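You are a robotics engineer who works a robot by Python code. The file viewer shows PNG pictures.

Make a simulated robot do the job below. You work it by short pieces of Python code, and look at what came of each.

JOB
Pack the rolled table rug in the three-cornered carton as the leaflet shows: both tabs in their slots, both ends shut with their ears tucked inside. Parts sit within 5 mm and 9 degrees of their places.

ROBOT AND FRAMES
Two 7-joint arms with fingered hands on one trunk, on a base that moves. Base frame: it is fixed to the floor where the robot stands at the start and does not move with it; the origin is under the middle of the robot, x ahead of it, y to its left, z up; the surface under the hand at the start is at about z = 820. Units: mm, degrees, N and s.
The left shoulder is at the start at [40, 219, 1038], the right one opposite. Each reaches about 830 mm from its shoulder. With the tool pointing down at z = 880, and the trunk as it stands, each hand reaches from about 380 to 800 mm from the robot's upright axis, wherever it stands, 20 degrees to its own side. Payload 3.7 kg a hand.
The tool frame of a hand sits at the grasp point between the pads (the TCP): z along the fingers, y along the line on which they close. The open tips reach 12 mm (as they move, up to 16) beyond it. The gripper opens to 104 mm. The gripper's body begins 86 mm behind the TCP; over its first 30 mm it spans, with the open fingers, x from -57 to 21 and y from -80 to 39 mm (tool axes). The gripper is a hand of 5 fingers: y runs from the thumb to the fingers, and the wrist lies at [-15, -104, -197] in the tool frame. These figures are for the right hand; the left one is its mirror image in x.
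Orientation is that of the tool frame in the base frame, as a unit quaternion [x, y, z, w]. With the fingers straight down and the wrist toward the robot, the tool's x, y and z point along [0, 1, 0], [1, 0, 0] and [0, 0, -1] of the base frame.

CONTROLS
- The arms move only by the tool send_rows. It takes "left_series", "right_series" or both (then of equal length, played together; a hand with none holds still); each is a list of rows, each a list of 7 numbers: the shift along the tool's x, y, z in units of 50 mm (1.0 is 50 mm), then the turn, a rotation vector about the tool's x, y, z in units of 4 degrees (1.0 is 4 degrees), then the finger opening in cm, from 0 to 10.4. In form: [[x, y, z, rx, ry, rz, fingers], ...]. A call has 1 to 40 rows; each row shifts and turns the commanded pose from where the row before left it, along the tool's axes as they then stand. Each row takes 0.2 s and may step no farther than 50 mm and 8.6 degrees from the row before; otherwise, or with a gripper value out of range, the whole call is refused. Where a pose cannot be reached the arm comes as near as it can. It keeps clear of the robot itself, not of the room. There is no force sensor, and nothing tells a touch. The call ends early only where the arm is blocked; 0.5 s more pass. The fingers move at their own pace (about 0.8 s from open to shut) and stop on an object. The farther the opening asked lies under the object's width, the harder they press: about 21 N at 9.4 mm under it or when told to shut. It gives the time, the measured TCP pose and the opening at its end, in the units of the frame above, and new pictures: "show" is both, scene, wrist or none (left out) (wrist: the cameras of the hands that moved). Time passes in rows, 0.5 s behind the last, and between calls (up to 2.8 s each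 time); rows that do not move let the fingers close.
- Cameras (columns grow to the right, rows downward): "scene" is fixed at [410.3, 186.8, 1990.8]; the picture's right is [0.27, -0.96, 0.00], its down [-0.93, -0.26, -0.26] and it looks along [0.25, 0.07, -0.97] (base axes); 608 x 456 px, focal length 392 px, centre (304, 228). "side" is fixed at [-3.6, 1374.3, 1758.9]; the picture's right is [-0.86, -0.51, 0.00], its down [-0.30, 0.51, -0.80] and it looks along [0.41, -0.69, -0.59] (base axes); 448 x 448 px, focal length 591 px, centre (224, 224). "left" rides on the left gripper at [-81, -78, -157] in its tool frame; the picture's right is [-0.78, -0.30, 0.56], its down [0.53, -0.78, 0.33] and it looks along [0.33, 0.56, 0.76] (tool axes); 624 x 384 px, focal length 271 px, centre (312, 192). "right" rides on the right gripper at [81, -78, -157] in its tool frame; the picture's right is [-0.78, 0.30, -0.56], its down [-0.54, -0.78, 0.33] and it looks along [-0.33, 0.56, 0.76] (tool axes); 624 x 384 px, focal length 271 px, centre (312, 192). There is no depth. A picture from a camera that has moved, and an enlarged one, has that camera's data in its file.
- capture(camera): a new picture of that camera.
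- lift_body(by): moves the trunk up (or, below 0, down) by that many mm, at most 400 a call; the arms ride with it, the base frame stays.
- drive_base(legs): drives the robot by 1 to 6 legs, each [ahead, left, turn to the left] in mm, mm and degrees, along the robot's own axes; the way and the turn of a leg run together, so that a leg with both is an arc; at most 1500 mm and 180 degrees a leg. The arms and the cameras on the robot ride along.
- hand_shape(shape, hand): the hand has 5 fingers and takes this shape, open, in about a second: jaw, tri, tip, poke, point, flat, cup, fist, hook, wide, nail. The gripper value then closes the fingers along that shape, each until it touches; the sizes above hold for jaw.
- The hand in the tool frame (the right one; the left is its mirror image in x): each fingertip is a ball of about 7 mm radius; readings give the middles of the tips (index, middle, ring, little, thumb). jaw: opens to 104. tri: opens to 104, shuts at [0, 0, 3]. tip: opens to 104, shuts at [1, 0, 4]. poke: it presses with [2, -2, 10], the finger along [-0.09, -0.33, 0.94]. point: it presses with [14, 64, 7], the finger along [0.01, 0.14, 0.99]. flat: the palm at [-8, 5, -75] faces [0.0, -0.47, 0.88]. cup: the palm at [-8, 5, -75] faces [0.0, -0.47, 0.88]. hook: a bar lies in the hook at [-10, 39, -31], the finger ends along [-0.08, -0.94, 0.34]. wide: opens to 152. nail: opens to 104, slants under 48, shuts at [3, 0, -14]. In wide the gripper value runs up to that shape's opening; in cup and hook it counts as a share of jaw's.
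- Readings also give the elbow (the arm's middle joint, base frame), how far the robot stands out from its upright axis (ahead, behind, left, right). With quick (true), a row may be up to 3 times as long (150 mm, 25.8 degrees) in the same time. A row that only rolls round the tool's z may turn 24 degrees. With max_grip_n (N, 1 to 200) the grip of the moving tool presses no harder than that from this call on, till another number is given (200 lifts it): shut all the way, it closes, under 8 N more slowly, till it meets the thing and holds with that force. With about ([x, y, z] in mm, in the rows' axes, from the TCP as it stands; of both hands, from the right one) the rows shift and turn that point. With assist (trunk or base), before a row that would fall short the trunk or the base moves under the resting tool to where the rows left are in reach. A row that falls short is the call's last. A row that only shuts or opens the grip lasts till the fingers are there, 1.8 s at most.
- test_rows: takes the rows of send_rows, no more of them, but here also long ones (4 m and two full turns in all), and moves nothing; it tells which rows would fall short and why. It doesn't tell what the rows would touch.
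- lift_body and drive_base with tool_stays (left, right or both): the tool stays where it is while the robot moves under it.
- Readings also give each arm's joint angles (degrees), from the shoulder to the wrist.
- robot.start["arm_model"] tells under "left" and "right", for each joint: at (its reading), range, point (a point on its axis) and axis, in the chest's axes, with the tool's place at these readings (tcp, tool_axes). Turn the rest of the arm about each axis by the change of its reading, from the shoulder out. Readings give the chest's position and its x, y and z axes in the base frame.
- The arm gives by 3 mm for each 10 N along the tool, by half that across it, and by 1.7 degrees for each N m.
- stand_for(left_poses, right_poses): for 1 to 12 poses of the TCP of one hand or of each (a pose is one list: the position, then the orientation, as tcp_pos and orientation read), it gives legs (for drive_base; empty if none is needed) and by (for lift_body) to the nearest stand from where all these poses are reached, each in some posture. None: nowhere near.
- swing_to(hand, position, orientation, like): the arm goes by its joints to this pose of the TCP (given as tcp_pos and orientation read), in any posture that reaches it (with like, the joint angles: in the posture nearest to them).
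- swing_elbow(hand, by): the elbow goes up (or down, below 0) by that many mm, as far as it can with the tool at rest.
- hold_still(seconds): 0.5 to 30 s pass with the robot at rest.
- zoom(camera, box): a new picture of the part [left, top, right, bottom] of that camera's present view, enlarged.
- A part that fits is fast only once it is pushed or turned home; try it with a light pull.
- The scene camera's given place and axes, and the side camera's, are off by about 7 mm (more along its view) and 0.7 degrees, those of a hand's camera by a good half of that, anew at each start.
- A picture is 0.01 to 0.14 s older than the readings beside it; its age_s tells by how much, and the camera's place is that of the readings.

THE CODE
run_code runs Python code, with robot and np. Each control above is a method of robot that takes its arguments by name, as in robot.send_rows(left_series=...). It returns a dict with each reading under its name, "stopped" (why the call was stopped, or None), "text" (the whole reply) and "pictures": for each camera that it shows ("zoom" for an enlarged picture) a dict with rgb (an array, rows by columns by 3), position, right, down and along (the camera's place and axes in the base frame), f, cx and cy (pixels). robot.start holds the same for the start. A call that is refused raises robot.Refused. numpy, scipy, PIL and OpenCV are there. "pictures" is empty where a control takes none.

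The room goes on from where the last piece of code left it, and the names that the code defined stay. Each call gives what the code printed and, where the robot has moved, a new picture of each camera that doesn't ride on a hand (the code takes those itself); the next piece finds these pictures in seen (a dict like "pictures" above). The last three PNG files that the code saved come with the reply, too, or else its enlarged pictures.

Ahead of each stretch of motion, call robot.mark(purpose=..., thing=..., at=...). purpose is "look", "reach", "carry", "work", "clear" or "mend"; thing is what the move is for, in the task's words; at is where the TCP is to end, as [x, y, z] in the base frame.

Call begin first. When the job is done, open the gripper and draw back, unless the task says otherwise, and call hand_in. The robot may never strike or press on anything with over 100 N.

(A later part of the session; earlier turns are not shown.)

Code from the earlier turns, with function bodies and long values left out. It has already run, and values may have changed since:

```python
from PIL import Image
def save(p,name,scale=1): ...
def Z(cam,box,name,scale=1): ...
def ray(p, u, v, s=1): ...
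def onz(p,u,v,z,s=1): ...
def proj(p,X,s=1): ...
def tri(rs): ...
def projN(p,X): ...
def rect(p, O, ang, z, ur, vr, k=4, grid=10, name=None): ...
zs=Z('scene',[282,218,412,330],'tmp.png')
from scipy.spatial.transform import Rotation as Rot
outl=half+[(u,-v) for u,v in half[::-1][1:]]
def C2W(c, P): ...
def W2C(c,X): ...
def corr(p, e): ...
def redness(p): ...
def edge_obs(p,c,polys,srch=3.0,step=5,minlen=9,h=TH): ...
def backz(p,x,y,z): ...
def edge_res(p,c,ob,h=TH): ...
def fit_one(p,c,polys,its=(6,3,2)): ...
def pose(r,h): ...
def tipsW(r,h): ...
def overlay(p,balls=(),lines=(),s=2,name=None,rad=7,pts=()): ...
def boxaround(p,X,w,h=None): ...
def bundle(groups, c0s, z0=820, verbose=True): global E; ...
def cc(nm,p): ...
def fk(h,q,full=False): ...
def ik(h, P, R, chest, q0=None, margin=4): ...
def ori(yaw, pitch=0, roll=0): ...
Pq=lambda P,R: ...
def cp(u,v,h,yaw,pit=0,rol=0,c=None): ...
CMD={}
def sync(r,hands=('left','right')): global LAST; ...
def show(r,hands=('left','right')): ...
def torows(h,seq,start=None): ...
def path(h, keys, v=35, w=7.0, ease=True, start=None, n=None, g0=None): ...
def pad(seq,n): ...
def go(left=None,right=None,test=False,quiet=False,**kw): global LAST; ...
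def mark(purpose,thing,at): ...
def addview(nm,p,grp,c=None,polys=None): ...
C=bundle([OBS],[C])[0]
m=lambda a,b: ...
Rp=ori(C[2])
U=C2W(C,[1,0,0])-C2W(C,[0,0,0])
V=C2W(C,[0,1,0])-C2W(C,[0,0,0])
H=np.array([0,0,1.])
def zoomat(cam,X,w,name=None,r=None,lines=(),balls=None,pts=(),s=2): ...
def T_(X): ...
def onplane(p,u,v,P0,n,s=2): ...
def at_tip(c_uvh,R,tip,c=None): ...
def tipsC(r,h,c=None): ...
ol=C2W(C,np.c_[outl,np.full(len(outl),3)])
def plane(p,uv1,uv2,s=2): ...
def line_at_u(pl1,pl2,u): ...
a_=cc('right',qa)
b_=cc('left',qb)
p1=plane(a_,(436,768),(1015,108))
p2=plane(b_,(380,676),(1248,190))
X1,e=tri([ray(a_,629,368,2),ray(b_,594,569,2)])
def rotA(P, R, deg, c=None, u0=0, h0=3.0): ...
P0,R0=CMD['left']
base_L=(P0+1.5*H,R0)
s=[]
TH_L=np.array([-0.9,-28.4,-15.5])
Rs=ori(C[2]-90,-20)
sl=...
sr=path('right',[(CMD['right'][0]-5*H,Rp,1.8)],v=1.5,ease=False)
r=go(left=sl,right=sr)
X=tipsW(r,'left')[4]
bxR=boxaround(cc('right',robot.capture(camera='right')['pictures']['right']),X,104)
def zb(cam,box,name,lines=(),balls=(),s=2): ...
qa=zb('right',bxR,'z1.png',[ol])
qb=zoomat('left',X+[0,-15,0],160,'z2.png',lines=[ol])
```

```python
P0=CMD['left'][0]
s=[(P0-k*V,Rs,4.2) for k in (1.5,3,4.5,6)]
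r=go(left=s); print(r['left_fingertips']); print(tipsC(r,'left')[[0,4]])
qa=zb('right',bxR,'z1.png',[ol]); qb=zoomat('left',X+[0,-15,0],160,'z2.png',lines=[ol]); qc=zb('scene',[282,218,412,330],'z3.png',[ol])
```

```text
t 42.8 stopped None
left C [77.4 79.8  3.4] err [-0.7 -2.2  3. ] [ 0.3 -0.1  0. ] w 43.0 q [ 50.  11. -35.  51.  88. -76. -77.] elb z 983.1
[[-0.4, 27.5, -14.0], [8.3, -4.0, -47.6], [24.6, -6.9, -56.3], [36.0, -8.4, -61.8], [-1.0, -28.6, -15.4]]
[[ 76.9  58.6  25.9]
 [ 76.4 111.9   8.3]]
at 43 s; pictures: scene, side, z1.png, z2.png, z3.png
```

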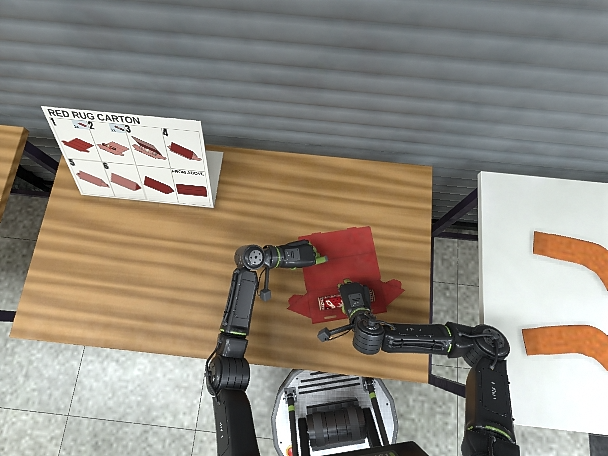

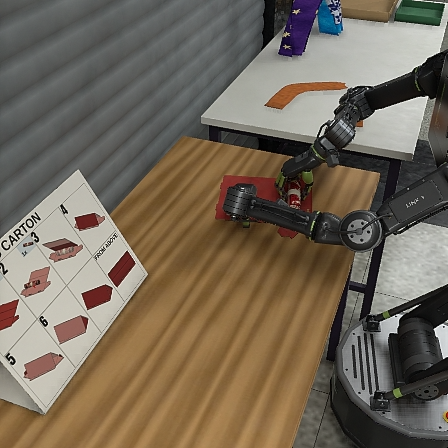

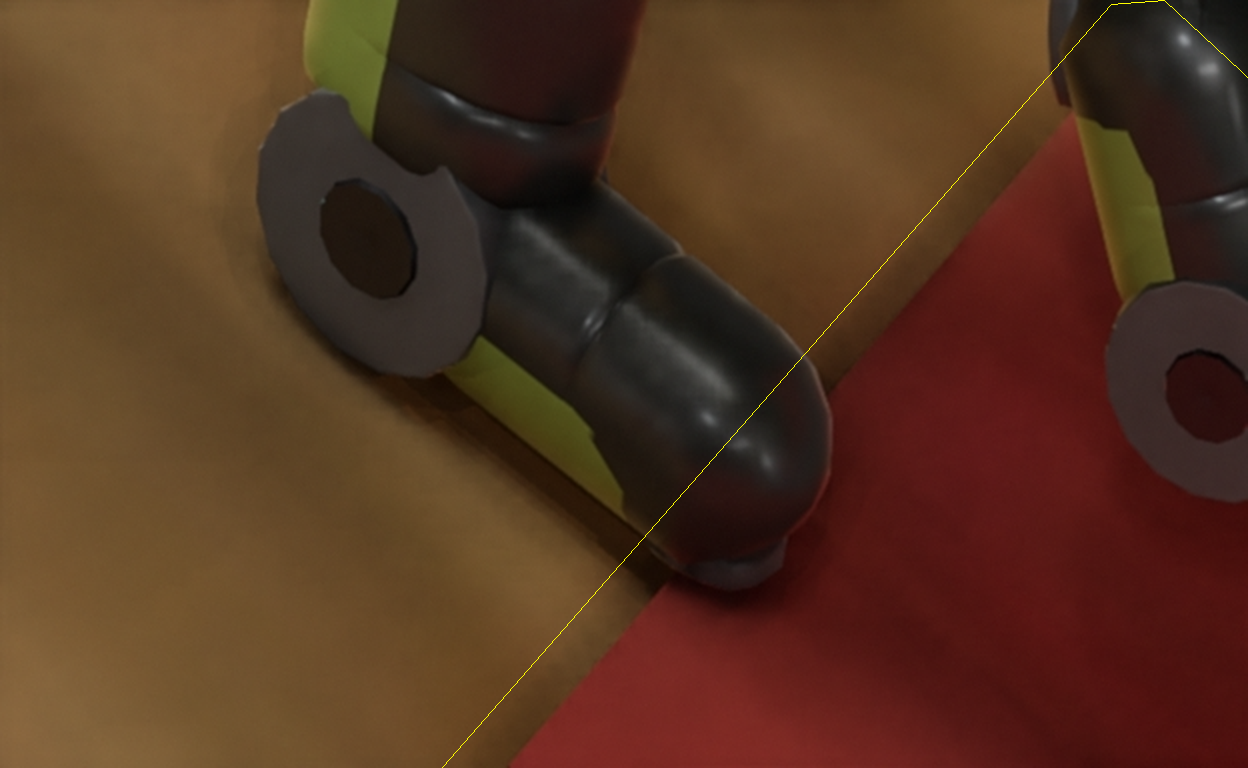

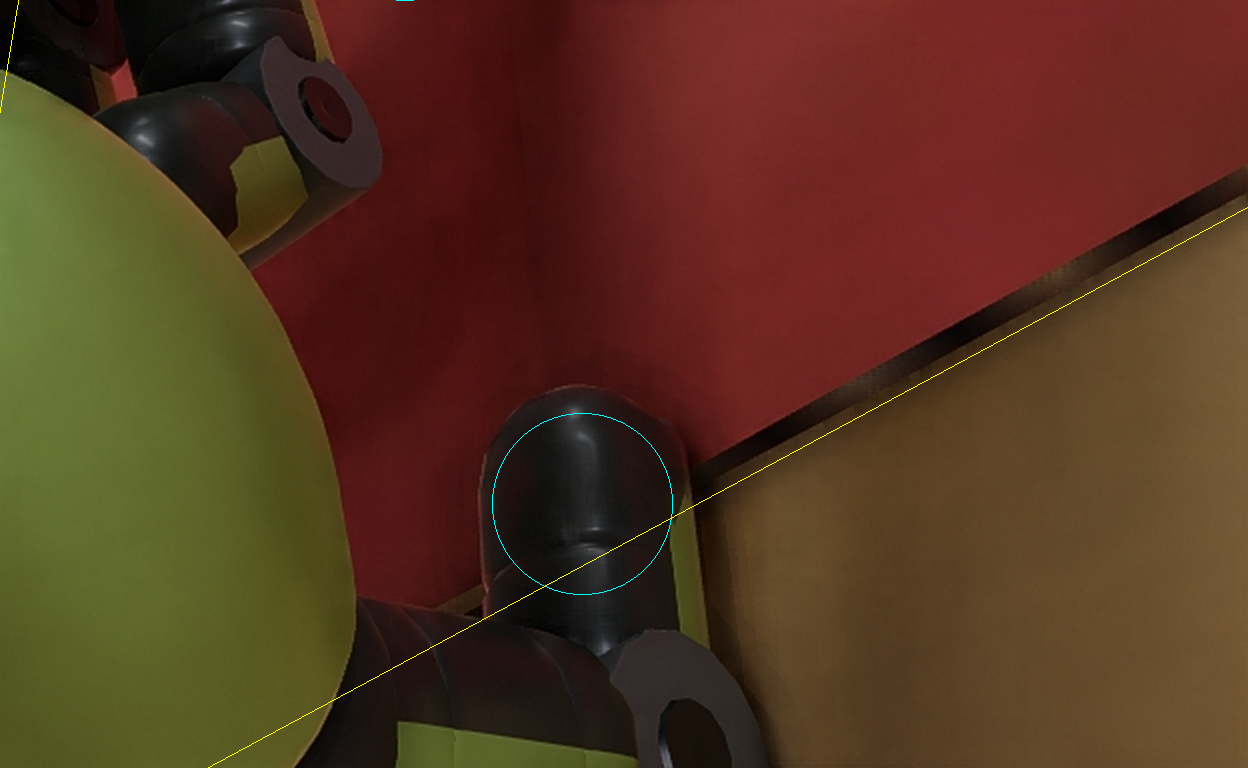

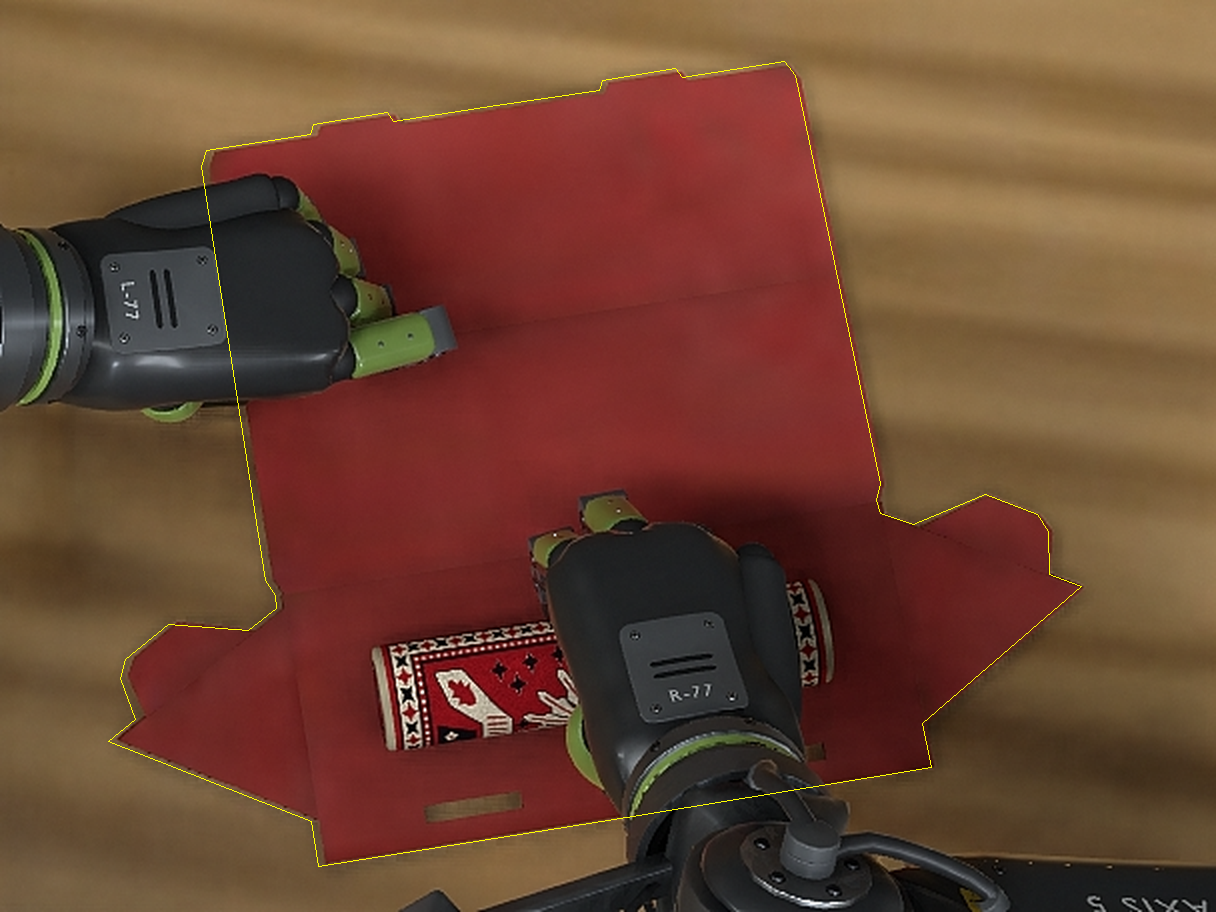

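```python
qb=zoomat('left',X+10*V,160,'z2.png',lines=[ol])
a_=cc('right',qa); b_=cc('left',qb)
X0=C2W(C,[76,118,9]); print('px per -v',proj(a_,X0-V,2)-proj(a_,X0,2),'per h',proj(a_,X0+H,2)-proj(a_,X0,2),'per u',proj(a_,X0+U,2)-proj(a_,X0,2))
im=np.asarray(qa['rgb']).astype(float); im=np.clip((im/255)**.55*255*1.2,0,255).astype(np.uint8)
Image.fromarray(im[180:340,260:460]).resize((1200,960),Image.BICUBIC).save('z1.png')
qs=zoomat('side',X+10*V,75,'z3.png',lines=[ol])
```

```text
px per -v [12.8 10.5] per h [  5.1 -10.9] per u [ 6.6 -7.1]
at 43 s; pictures: z2.png, z1.png, z3.png
```

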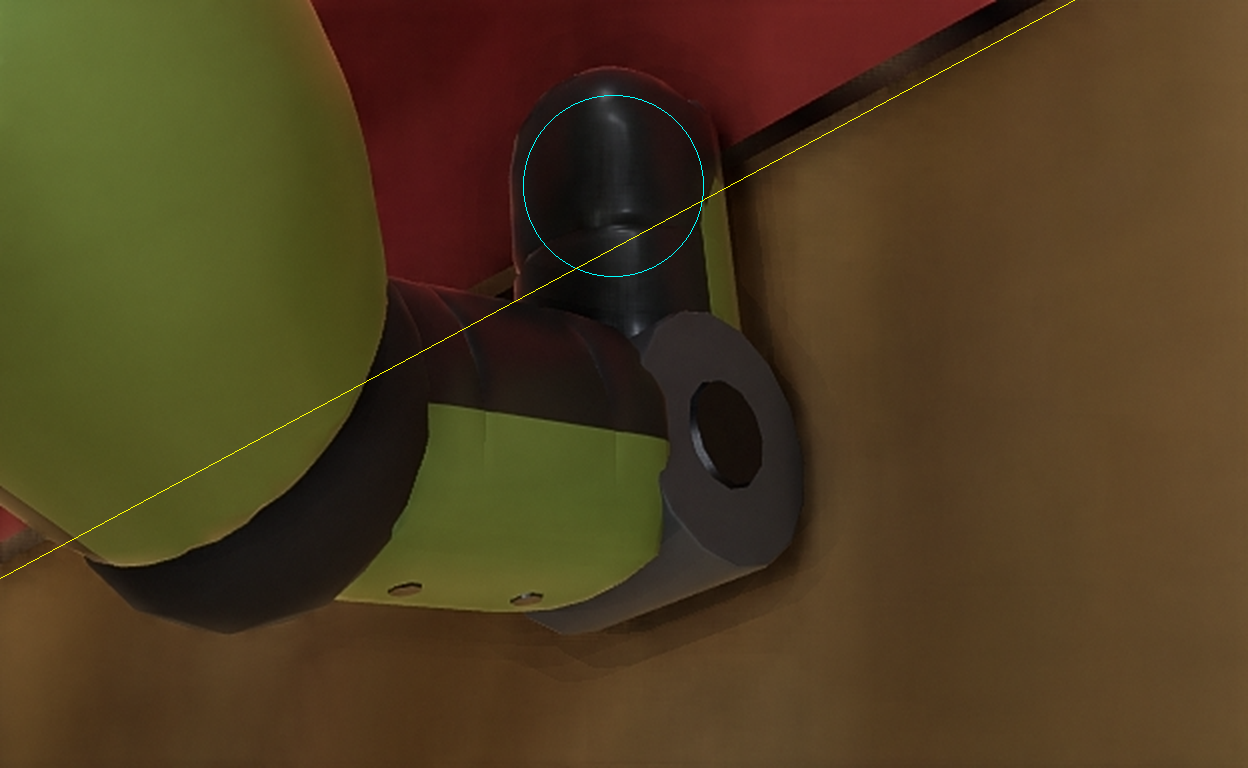

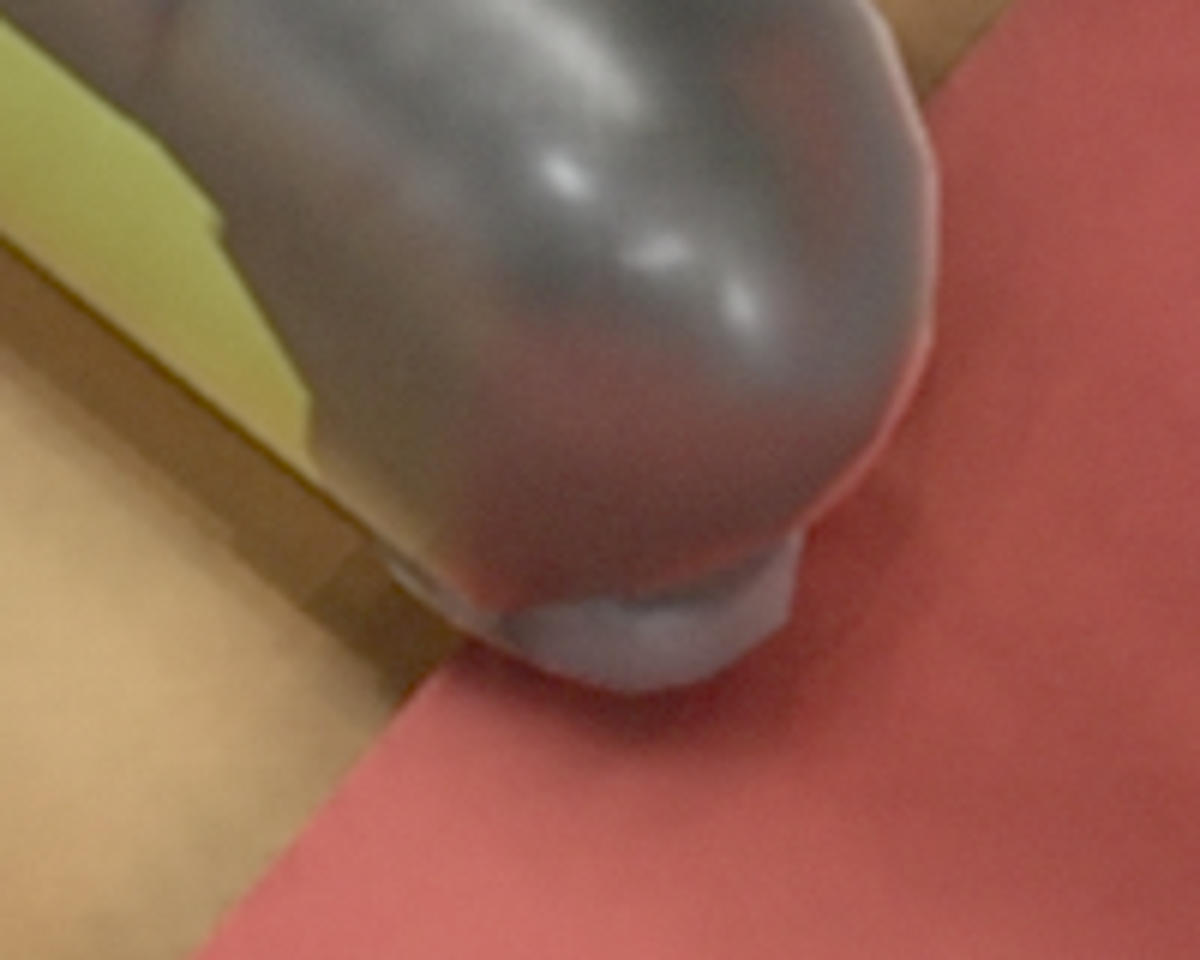

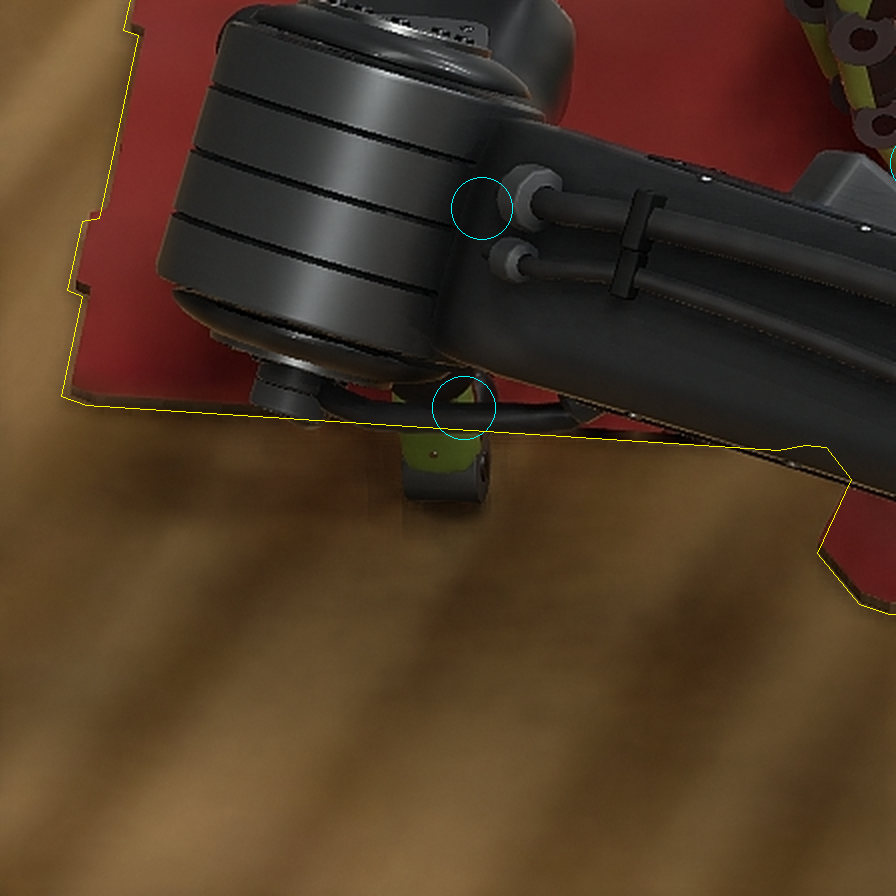

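```python
Rs=ori(C[2]-90,-8)
k=lambda u,v,h,R=None:(at_tip([u,v,h],Rs if R is None else R,TH_L),Rs if R is None else R,4.2)
sl=path('left',[k(78,121,7,ori(C[2]-90,-15)),k(78,123,5),k(78,122,2.0),k(78,120,2.0)],v=3,w=4,ease=False)
r=go(left=sl); print(r['left_fingertips']); print(tipsC(r,'left')[[0,4]])
def bright(q,name,g=.6,s=2):
    im=np.asarray(q['rgb']).astype(float); im=np.clip((im/255)**g*255*1.15,0,255).astype(np.uint8)
    I=Image.fromarray(im); I.resize((int(I.width*s),int(I.height*s)),Image.BICUBIC).save(name)
qa=robot.zoom(camera='right',box=bxR)['pictures']['zoom']; bright(qa,'z1.png')
```

```text
t 44.6 stopped None
left C [77.4 89.3 -4.8] err [-1.2 -1.   4.6] [ 0.3 -0.1  0. ] w 43.0 q [ 53.  11. -41.  54.  79. -76. -69.] elb z 992.3
[[-0.4, 27.5, -14.0], [8.3, -4.0, -47.6], [24.6, -6.9, -56.3], [36.0, -8.4, -61.8], [-2.2, -28.7, -14.7]]
[[ 77.   63.9  12.8]
 [ 75.2 119.7   5.9]]
at 45 s; pictures: scene, side, z1.png
```

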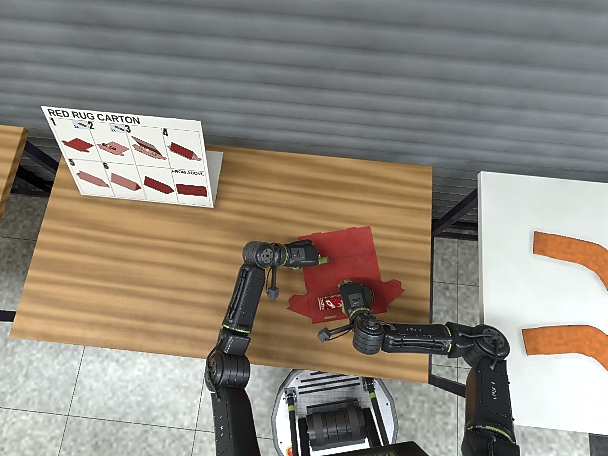

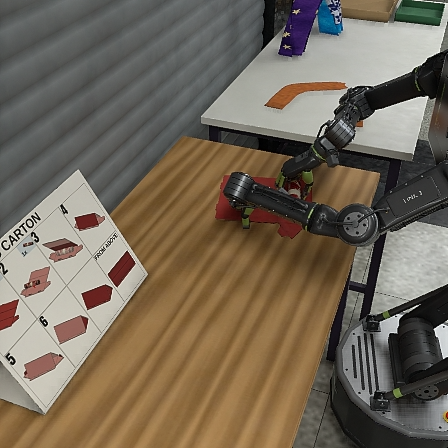

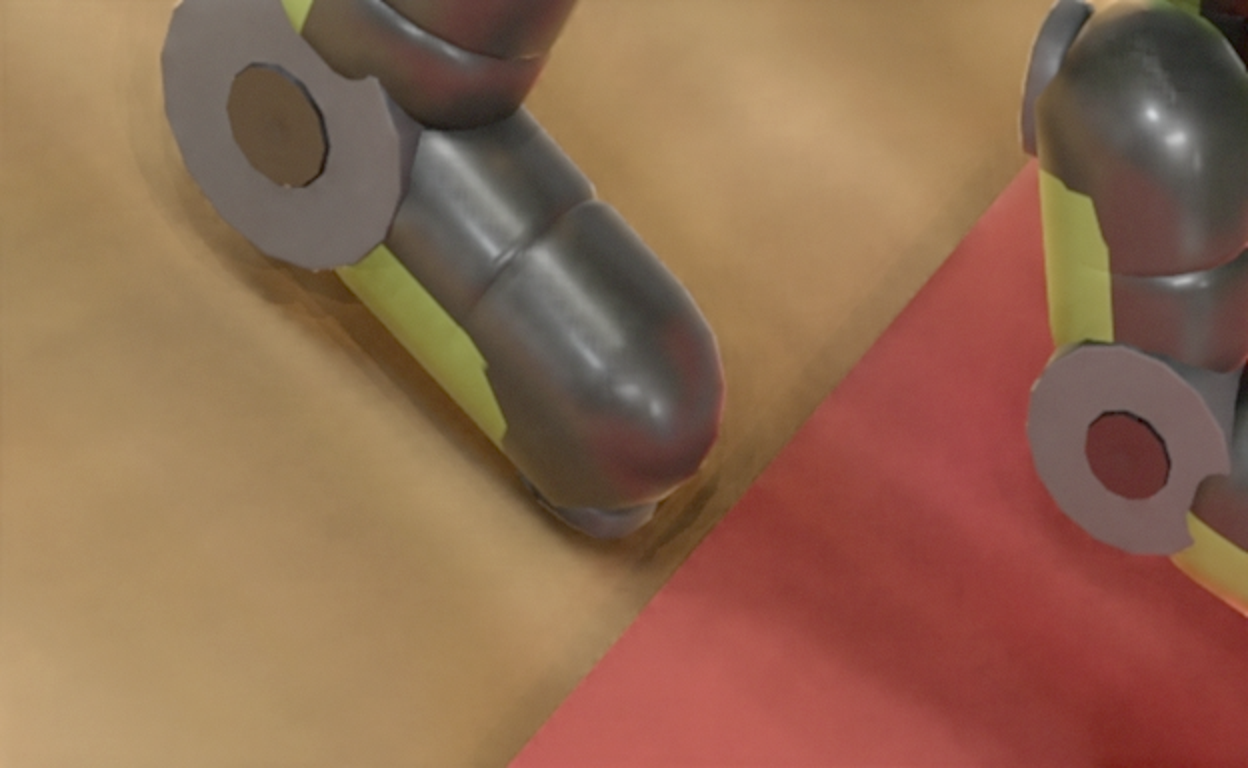

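```python
P0=CMD['left'][0]
s=[(P0-k_*V,Rs,4.2) for k_ in (2,4,6,7.5,9)]
r=go(left=s); print(r['left_fingertips']); print(tipsC(r,'left')[[0,4]])
qa=robot.zoom(camera='right',box=bxR)['pictures']['zoom']; bright(qa,'z1.png')
qb=zoomat('left',X,160); bright(qb,'z2.png'); qc=zb('scene',[282,218,412,330],'z3.png',[ol])
```

```text
t 45.9 stopped None
left C [78.4 81.  -4.6] err [-0.6  0.1  4.8] [0.2 0.  0. ] w 42.4 q [ 54.  10. -41.  53.  79. -76. -69.] elb z 993.7
[[-0.4, 27.5, -14.0], [8.3, -4.0, -47.6], [24.6, -6.9, -56.3], [36.0, -8.4, -61.8], [-2.2, -28.8, -15.8]]
[[ 78.   55.7  13. ]
 [ 76.2 111.7   7.2]]
at 46 s; pictures: scene, side, z1.png, z2.png, z3.png
```

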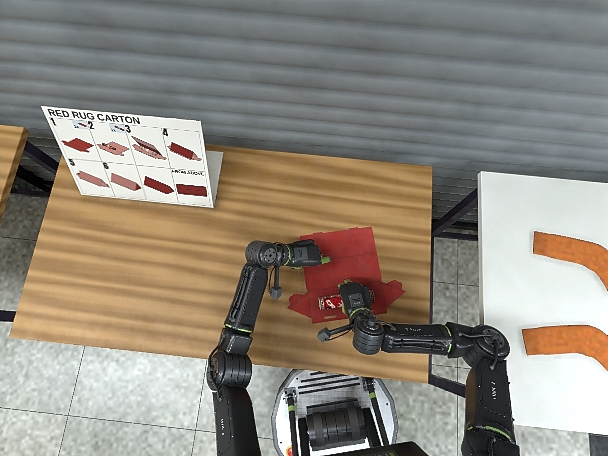

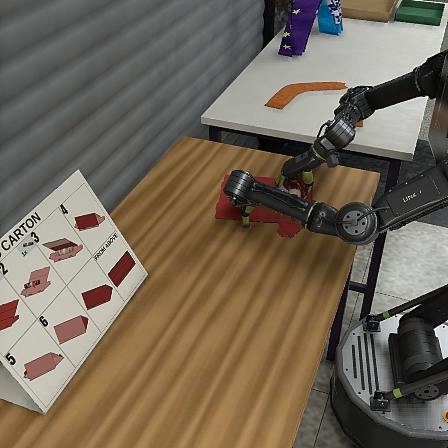

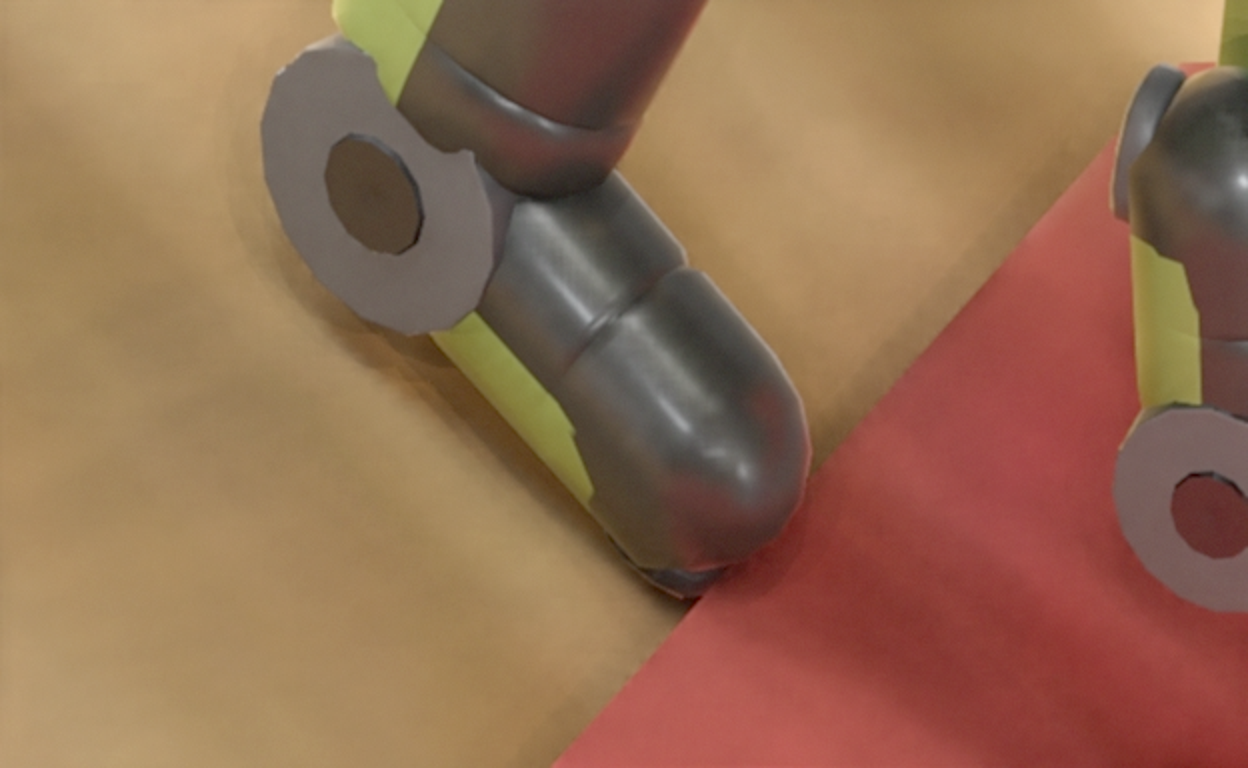

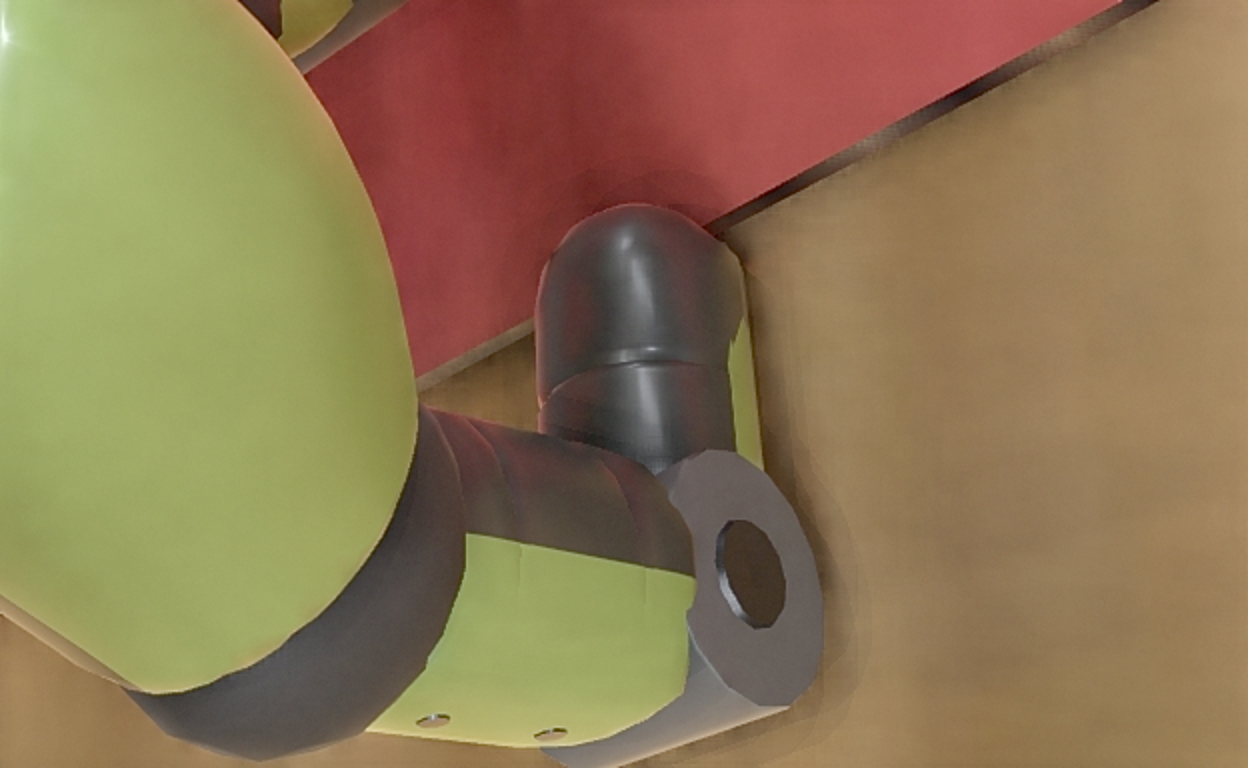

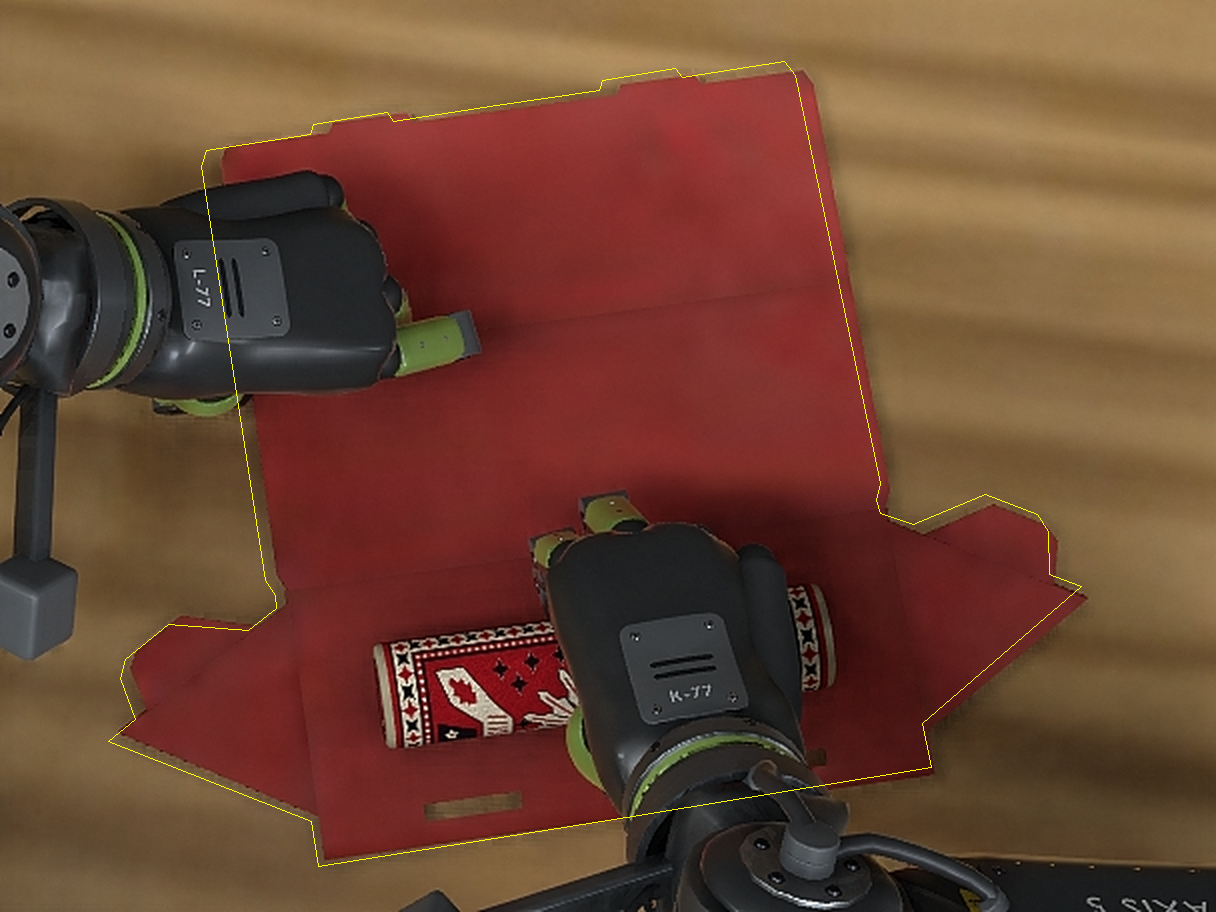

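```python
C0=C.copy()
c_ref,_,_=fit_one(cc('scene',zs),C0,[outl]); SCOFF=C0-c_ref; print(np.round(SCOFF,2).tolist())
C1,ob,sd=fit_one(cc('scene',qc),C0,[outl],its=(8,4,2)); C1=C1+SCOFF; print(np.round(C1,2).tolist(),len(ob),sd)
def setC(c):
    global C,U,V,ol
    C=np.array(c,float); U=C2W(C,[1,0,0])-C2W(C,[0,0,0]); V=C2W(C,[0,1,0])-C2W(C,[0,0,0]); ol=C2W(C,np.c_[outl,np.full(len(outl),3)])
setC(C1)
P0,R0=CMD['left']; base_L=(P0+2.0*H,R0)
s=[(P0+1.0*H-.3*V,R0,4.2)]
for k_,a in enumerate((0,1,2.5,4.5,7)):
    P,R=rotA(*base_L,a); s.append((P-V*(0.6+0.25*k_),R,4.2))
mark('work','back wall of the carton',s[-1][0])
r=go(left=s); print(r['left_fingertips']); print(tipsC(r,'left')[[0,4]])
qa=robot.zoom(camera='right',box=bxR)['pictures']['zoom']; bright(qa,'z1.png')
qb=zoomat('left',X,160); bright(qb,'z2.png'); qc=zoomat('side',X,110,'z3.png',lines=[ol])
```

```text
[-0.46, -0.24, -0.03, 0.0]
[575.45, 110.64, 23.35, 821.69] 136 0.3021235381296869
t 48.1 stopped None
left C [77.2 81.9  3.7] err [-0.8 -2.7  1.5] [ 0.1  0.2 -0. ] w 43.1 q [ 51.  14. -43.  63.  77. -71. -67.] elb z 982.0
[[-0.4, 27.5, -14.0], [8.3, -4.0, -47.6], [24.6, -6.9, -56.3], [36.0, -8.4, -61.8], [-2.2, -28.8, -15.8]]
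[[ 75.2  56.5  21.2]
 [ 73.  112.5  15. ]]
at 48 s; pictures: scene, side, z1.png, z2.png, z3.png
```

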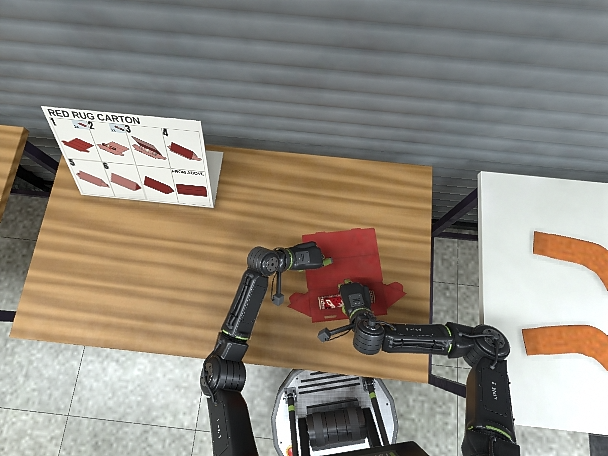

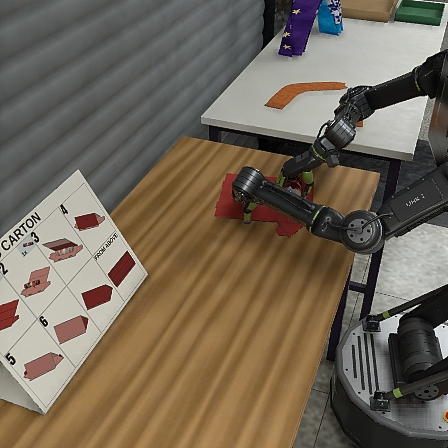

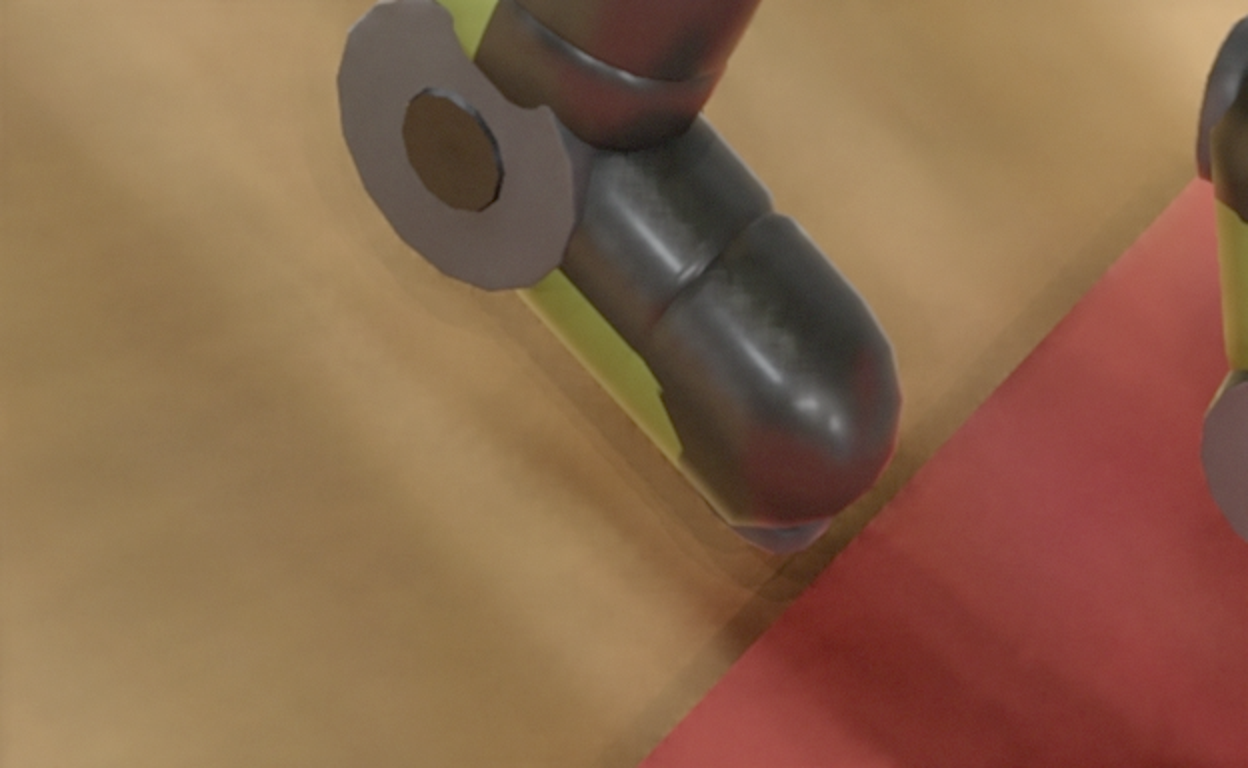

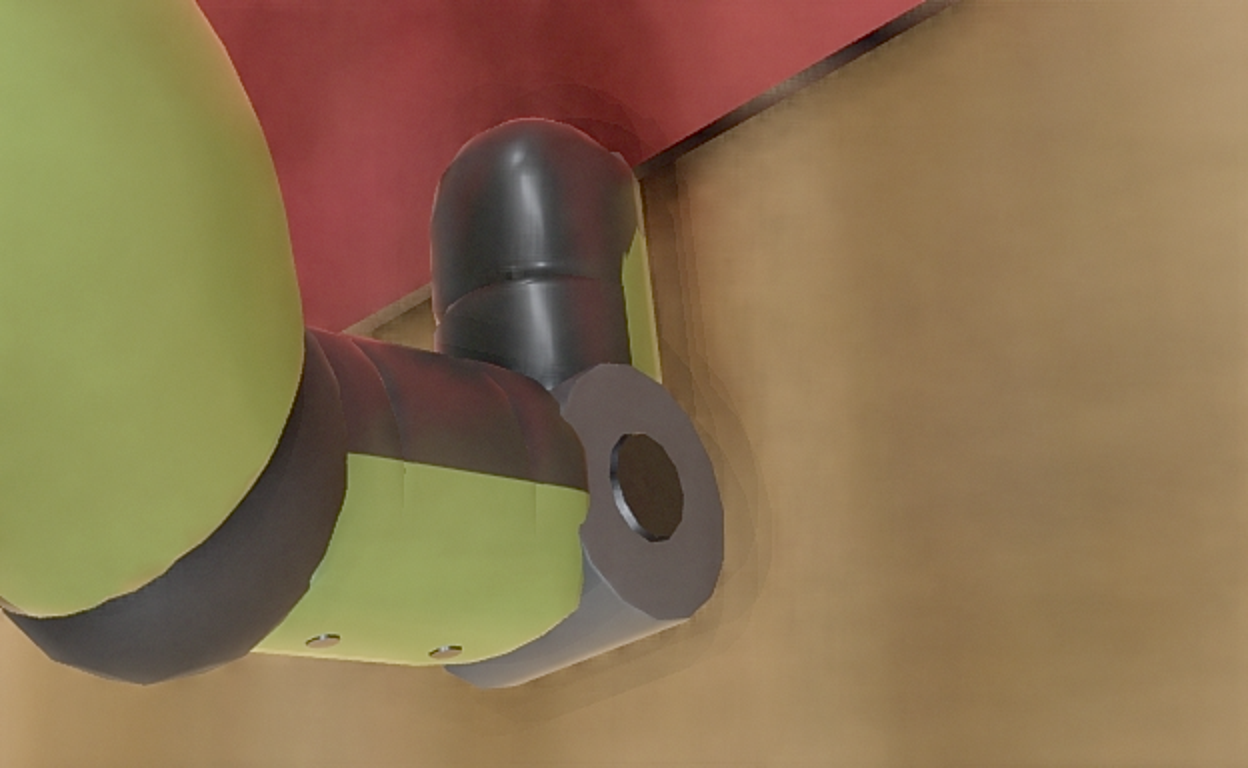

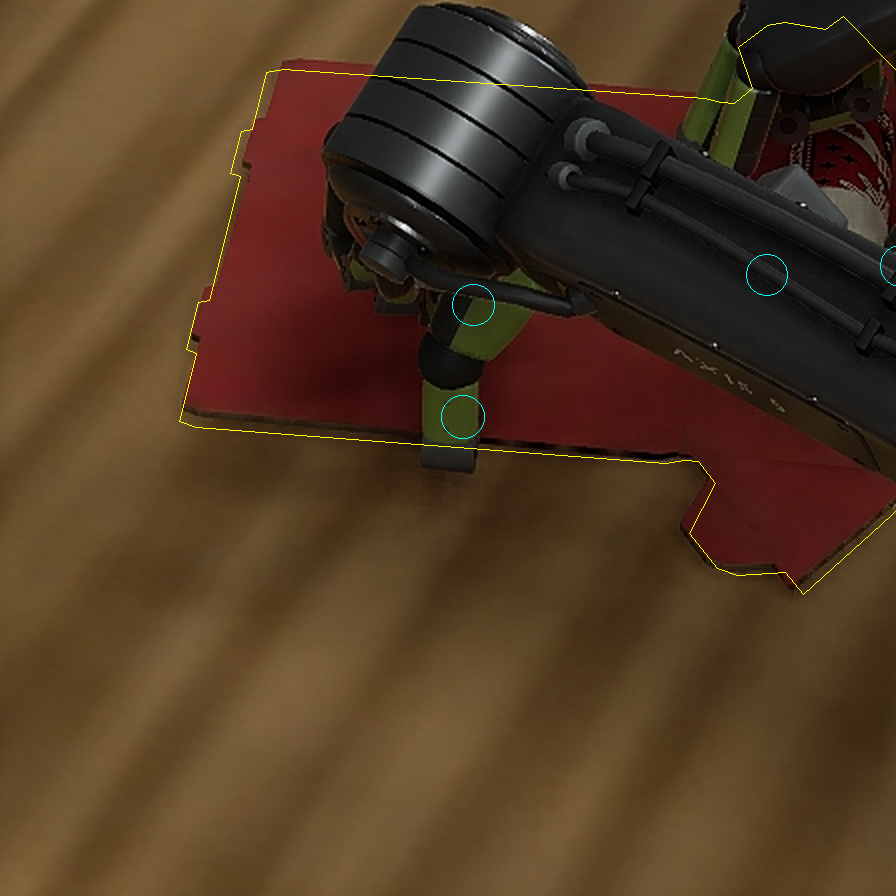

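```python
qc=robot.zoom(camera='scene',box=[282,218,412,330])['pictures']['zoom']
C1,ob,sd=fit_one(cc('scene',qc),C,[outl],its=(8,4,2)); setC(C1+SCOFF); print(np.round(C,2).tolist(),len(ob),sd)
IX_L=np.array([-1.0,27.8,-14.3])
Rf=ori(C[2]-15,6)
kf=lambda u,v,h,R=None:(at_tip([u,v,h],Rf if R is None else R,IX_L),Rf if R is None else R,4.2)
sl=path('left',[kf(125,50,32,ori(C[2]-60,0)),kf(178,20,22),kf(181,18,11)],v=16,w=7)
go(left=sl,test=True)
mark('mend','far edge of the carton',sl[-1][0])
r=go(left=sl); print(r['left_fingertips']); print(tipsC(r,'left')[[0,4]])
X=tipsW(r,'left')[0]
qa=zoomat('right',X,104); bright(qa,'z1.png')
qb=zoomat('left',X,110); bright(qb,'z2.png'); qc=zoomat('side',X,75,'z3.png',lines=[ol])
```

```text
[575.66, 107.69, 21.65, 821.69] 134 0.3094811279060665
14 rows: every row is in reach
left fingertips at the last pose, as now bent (base frame): [[736.0, 188.0, 835.0], [707.0, 195.0, 871.0], [703.0, 211.0, 880.0], [701.0, 222.0, 886.0], [680.0, 182.0, 841.0]]
t 51.5 stopped None
left C [152.   23.3   0.9] err [ 0.1 -3.4  1.2] [ 0.  -0.2 -0.2] w 43.1 q [ 64.  -5. -61.  43.  37. -62.  27.] elb z 1038.7
[[-0.4, 27.5, -14.0], [8.3, -4.0, -47.6], [24.6, -6.9, -56.3], [36.0, -8.4, -61.8], [-2.2, -28.8, -15.8]]
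[[179.6  15.4  12. ]
 [125.3  28.2  19.6]]
at 51 s; pictures: scene, side, z1.png, z2.png, z3.png
```

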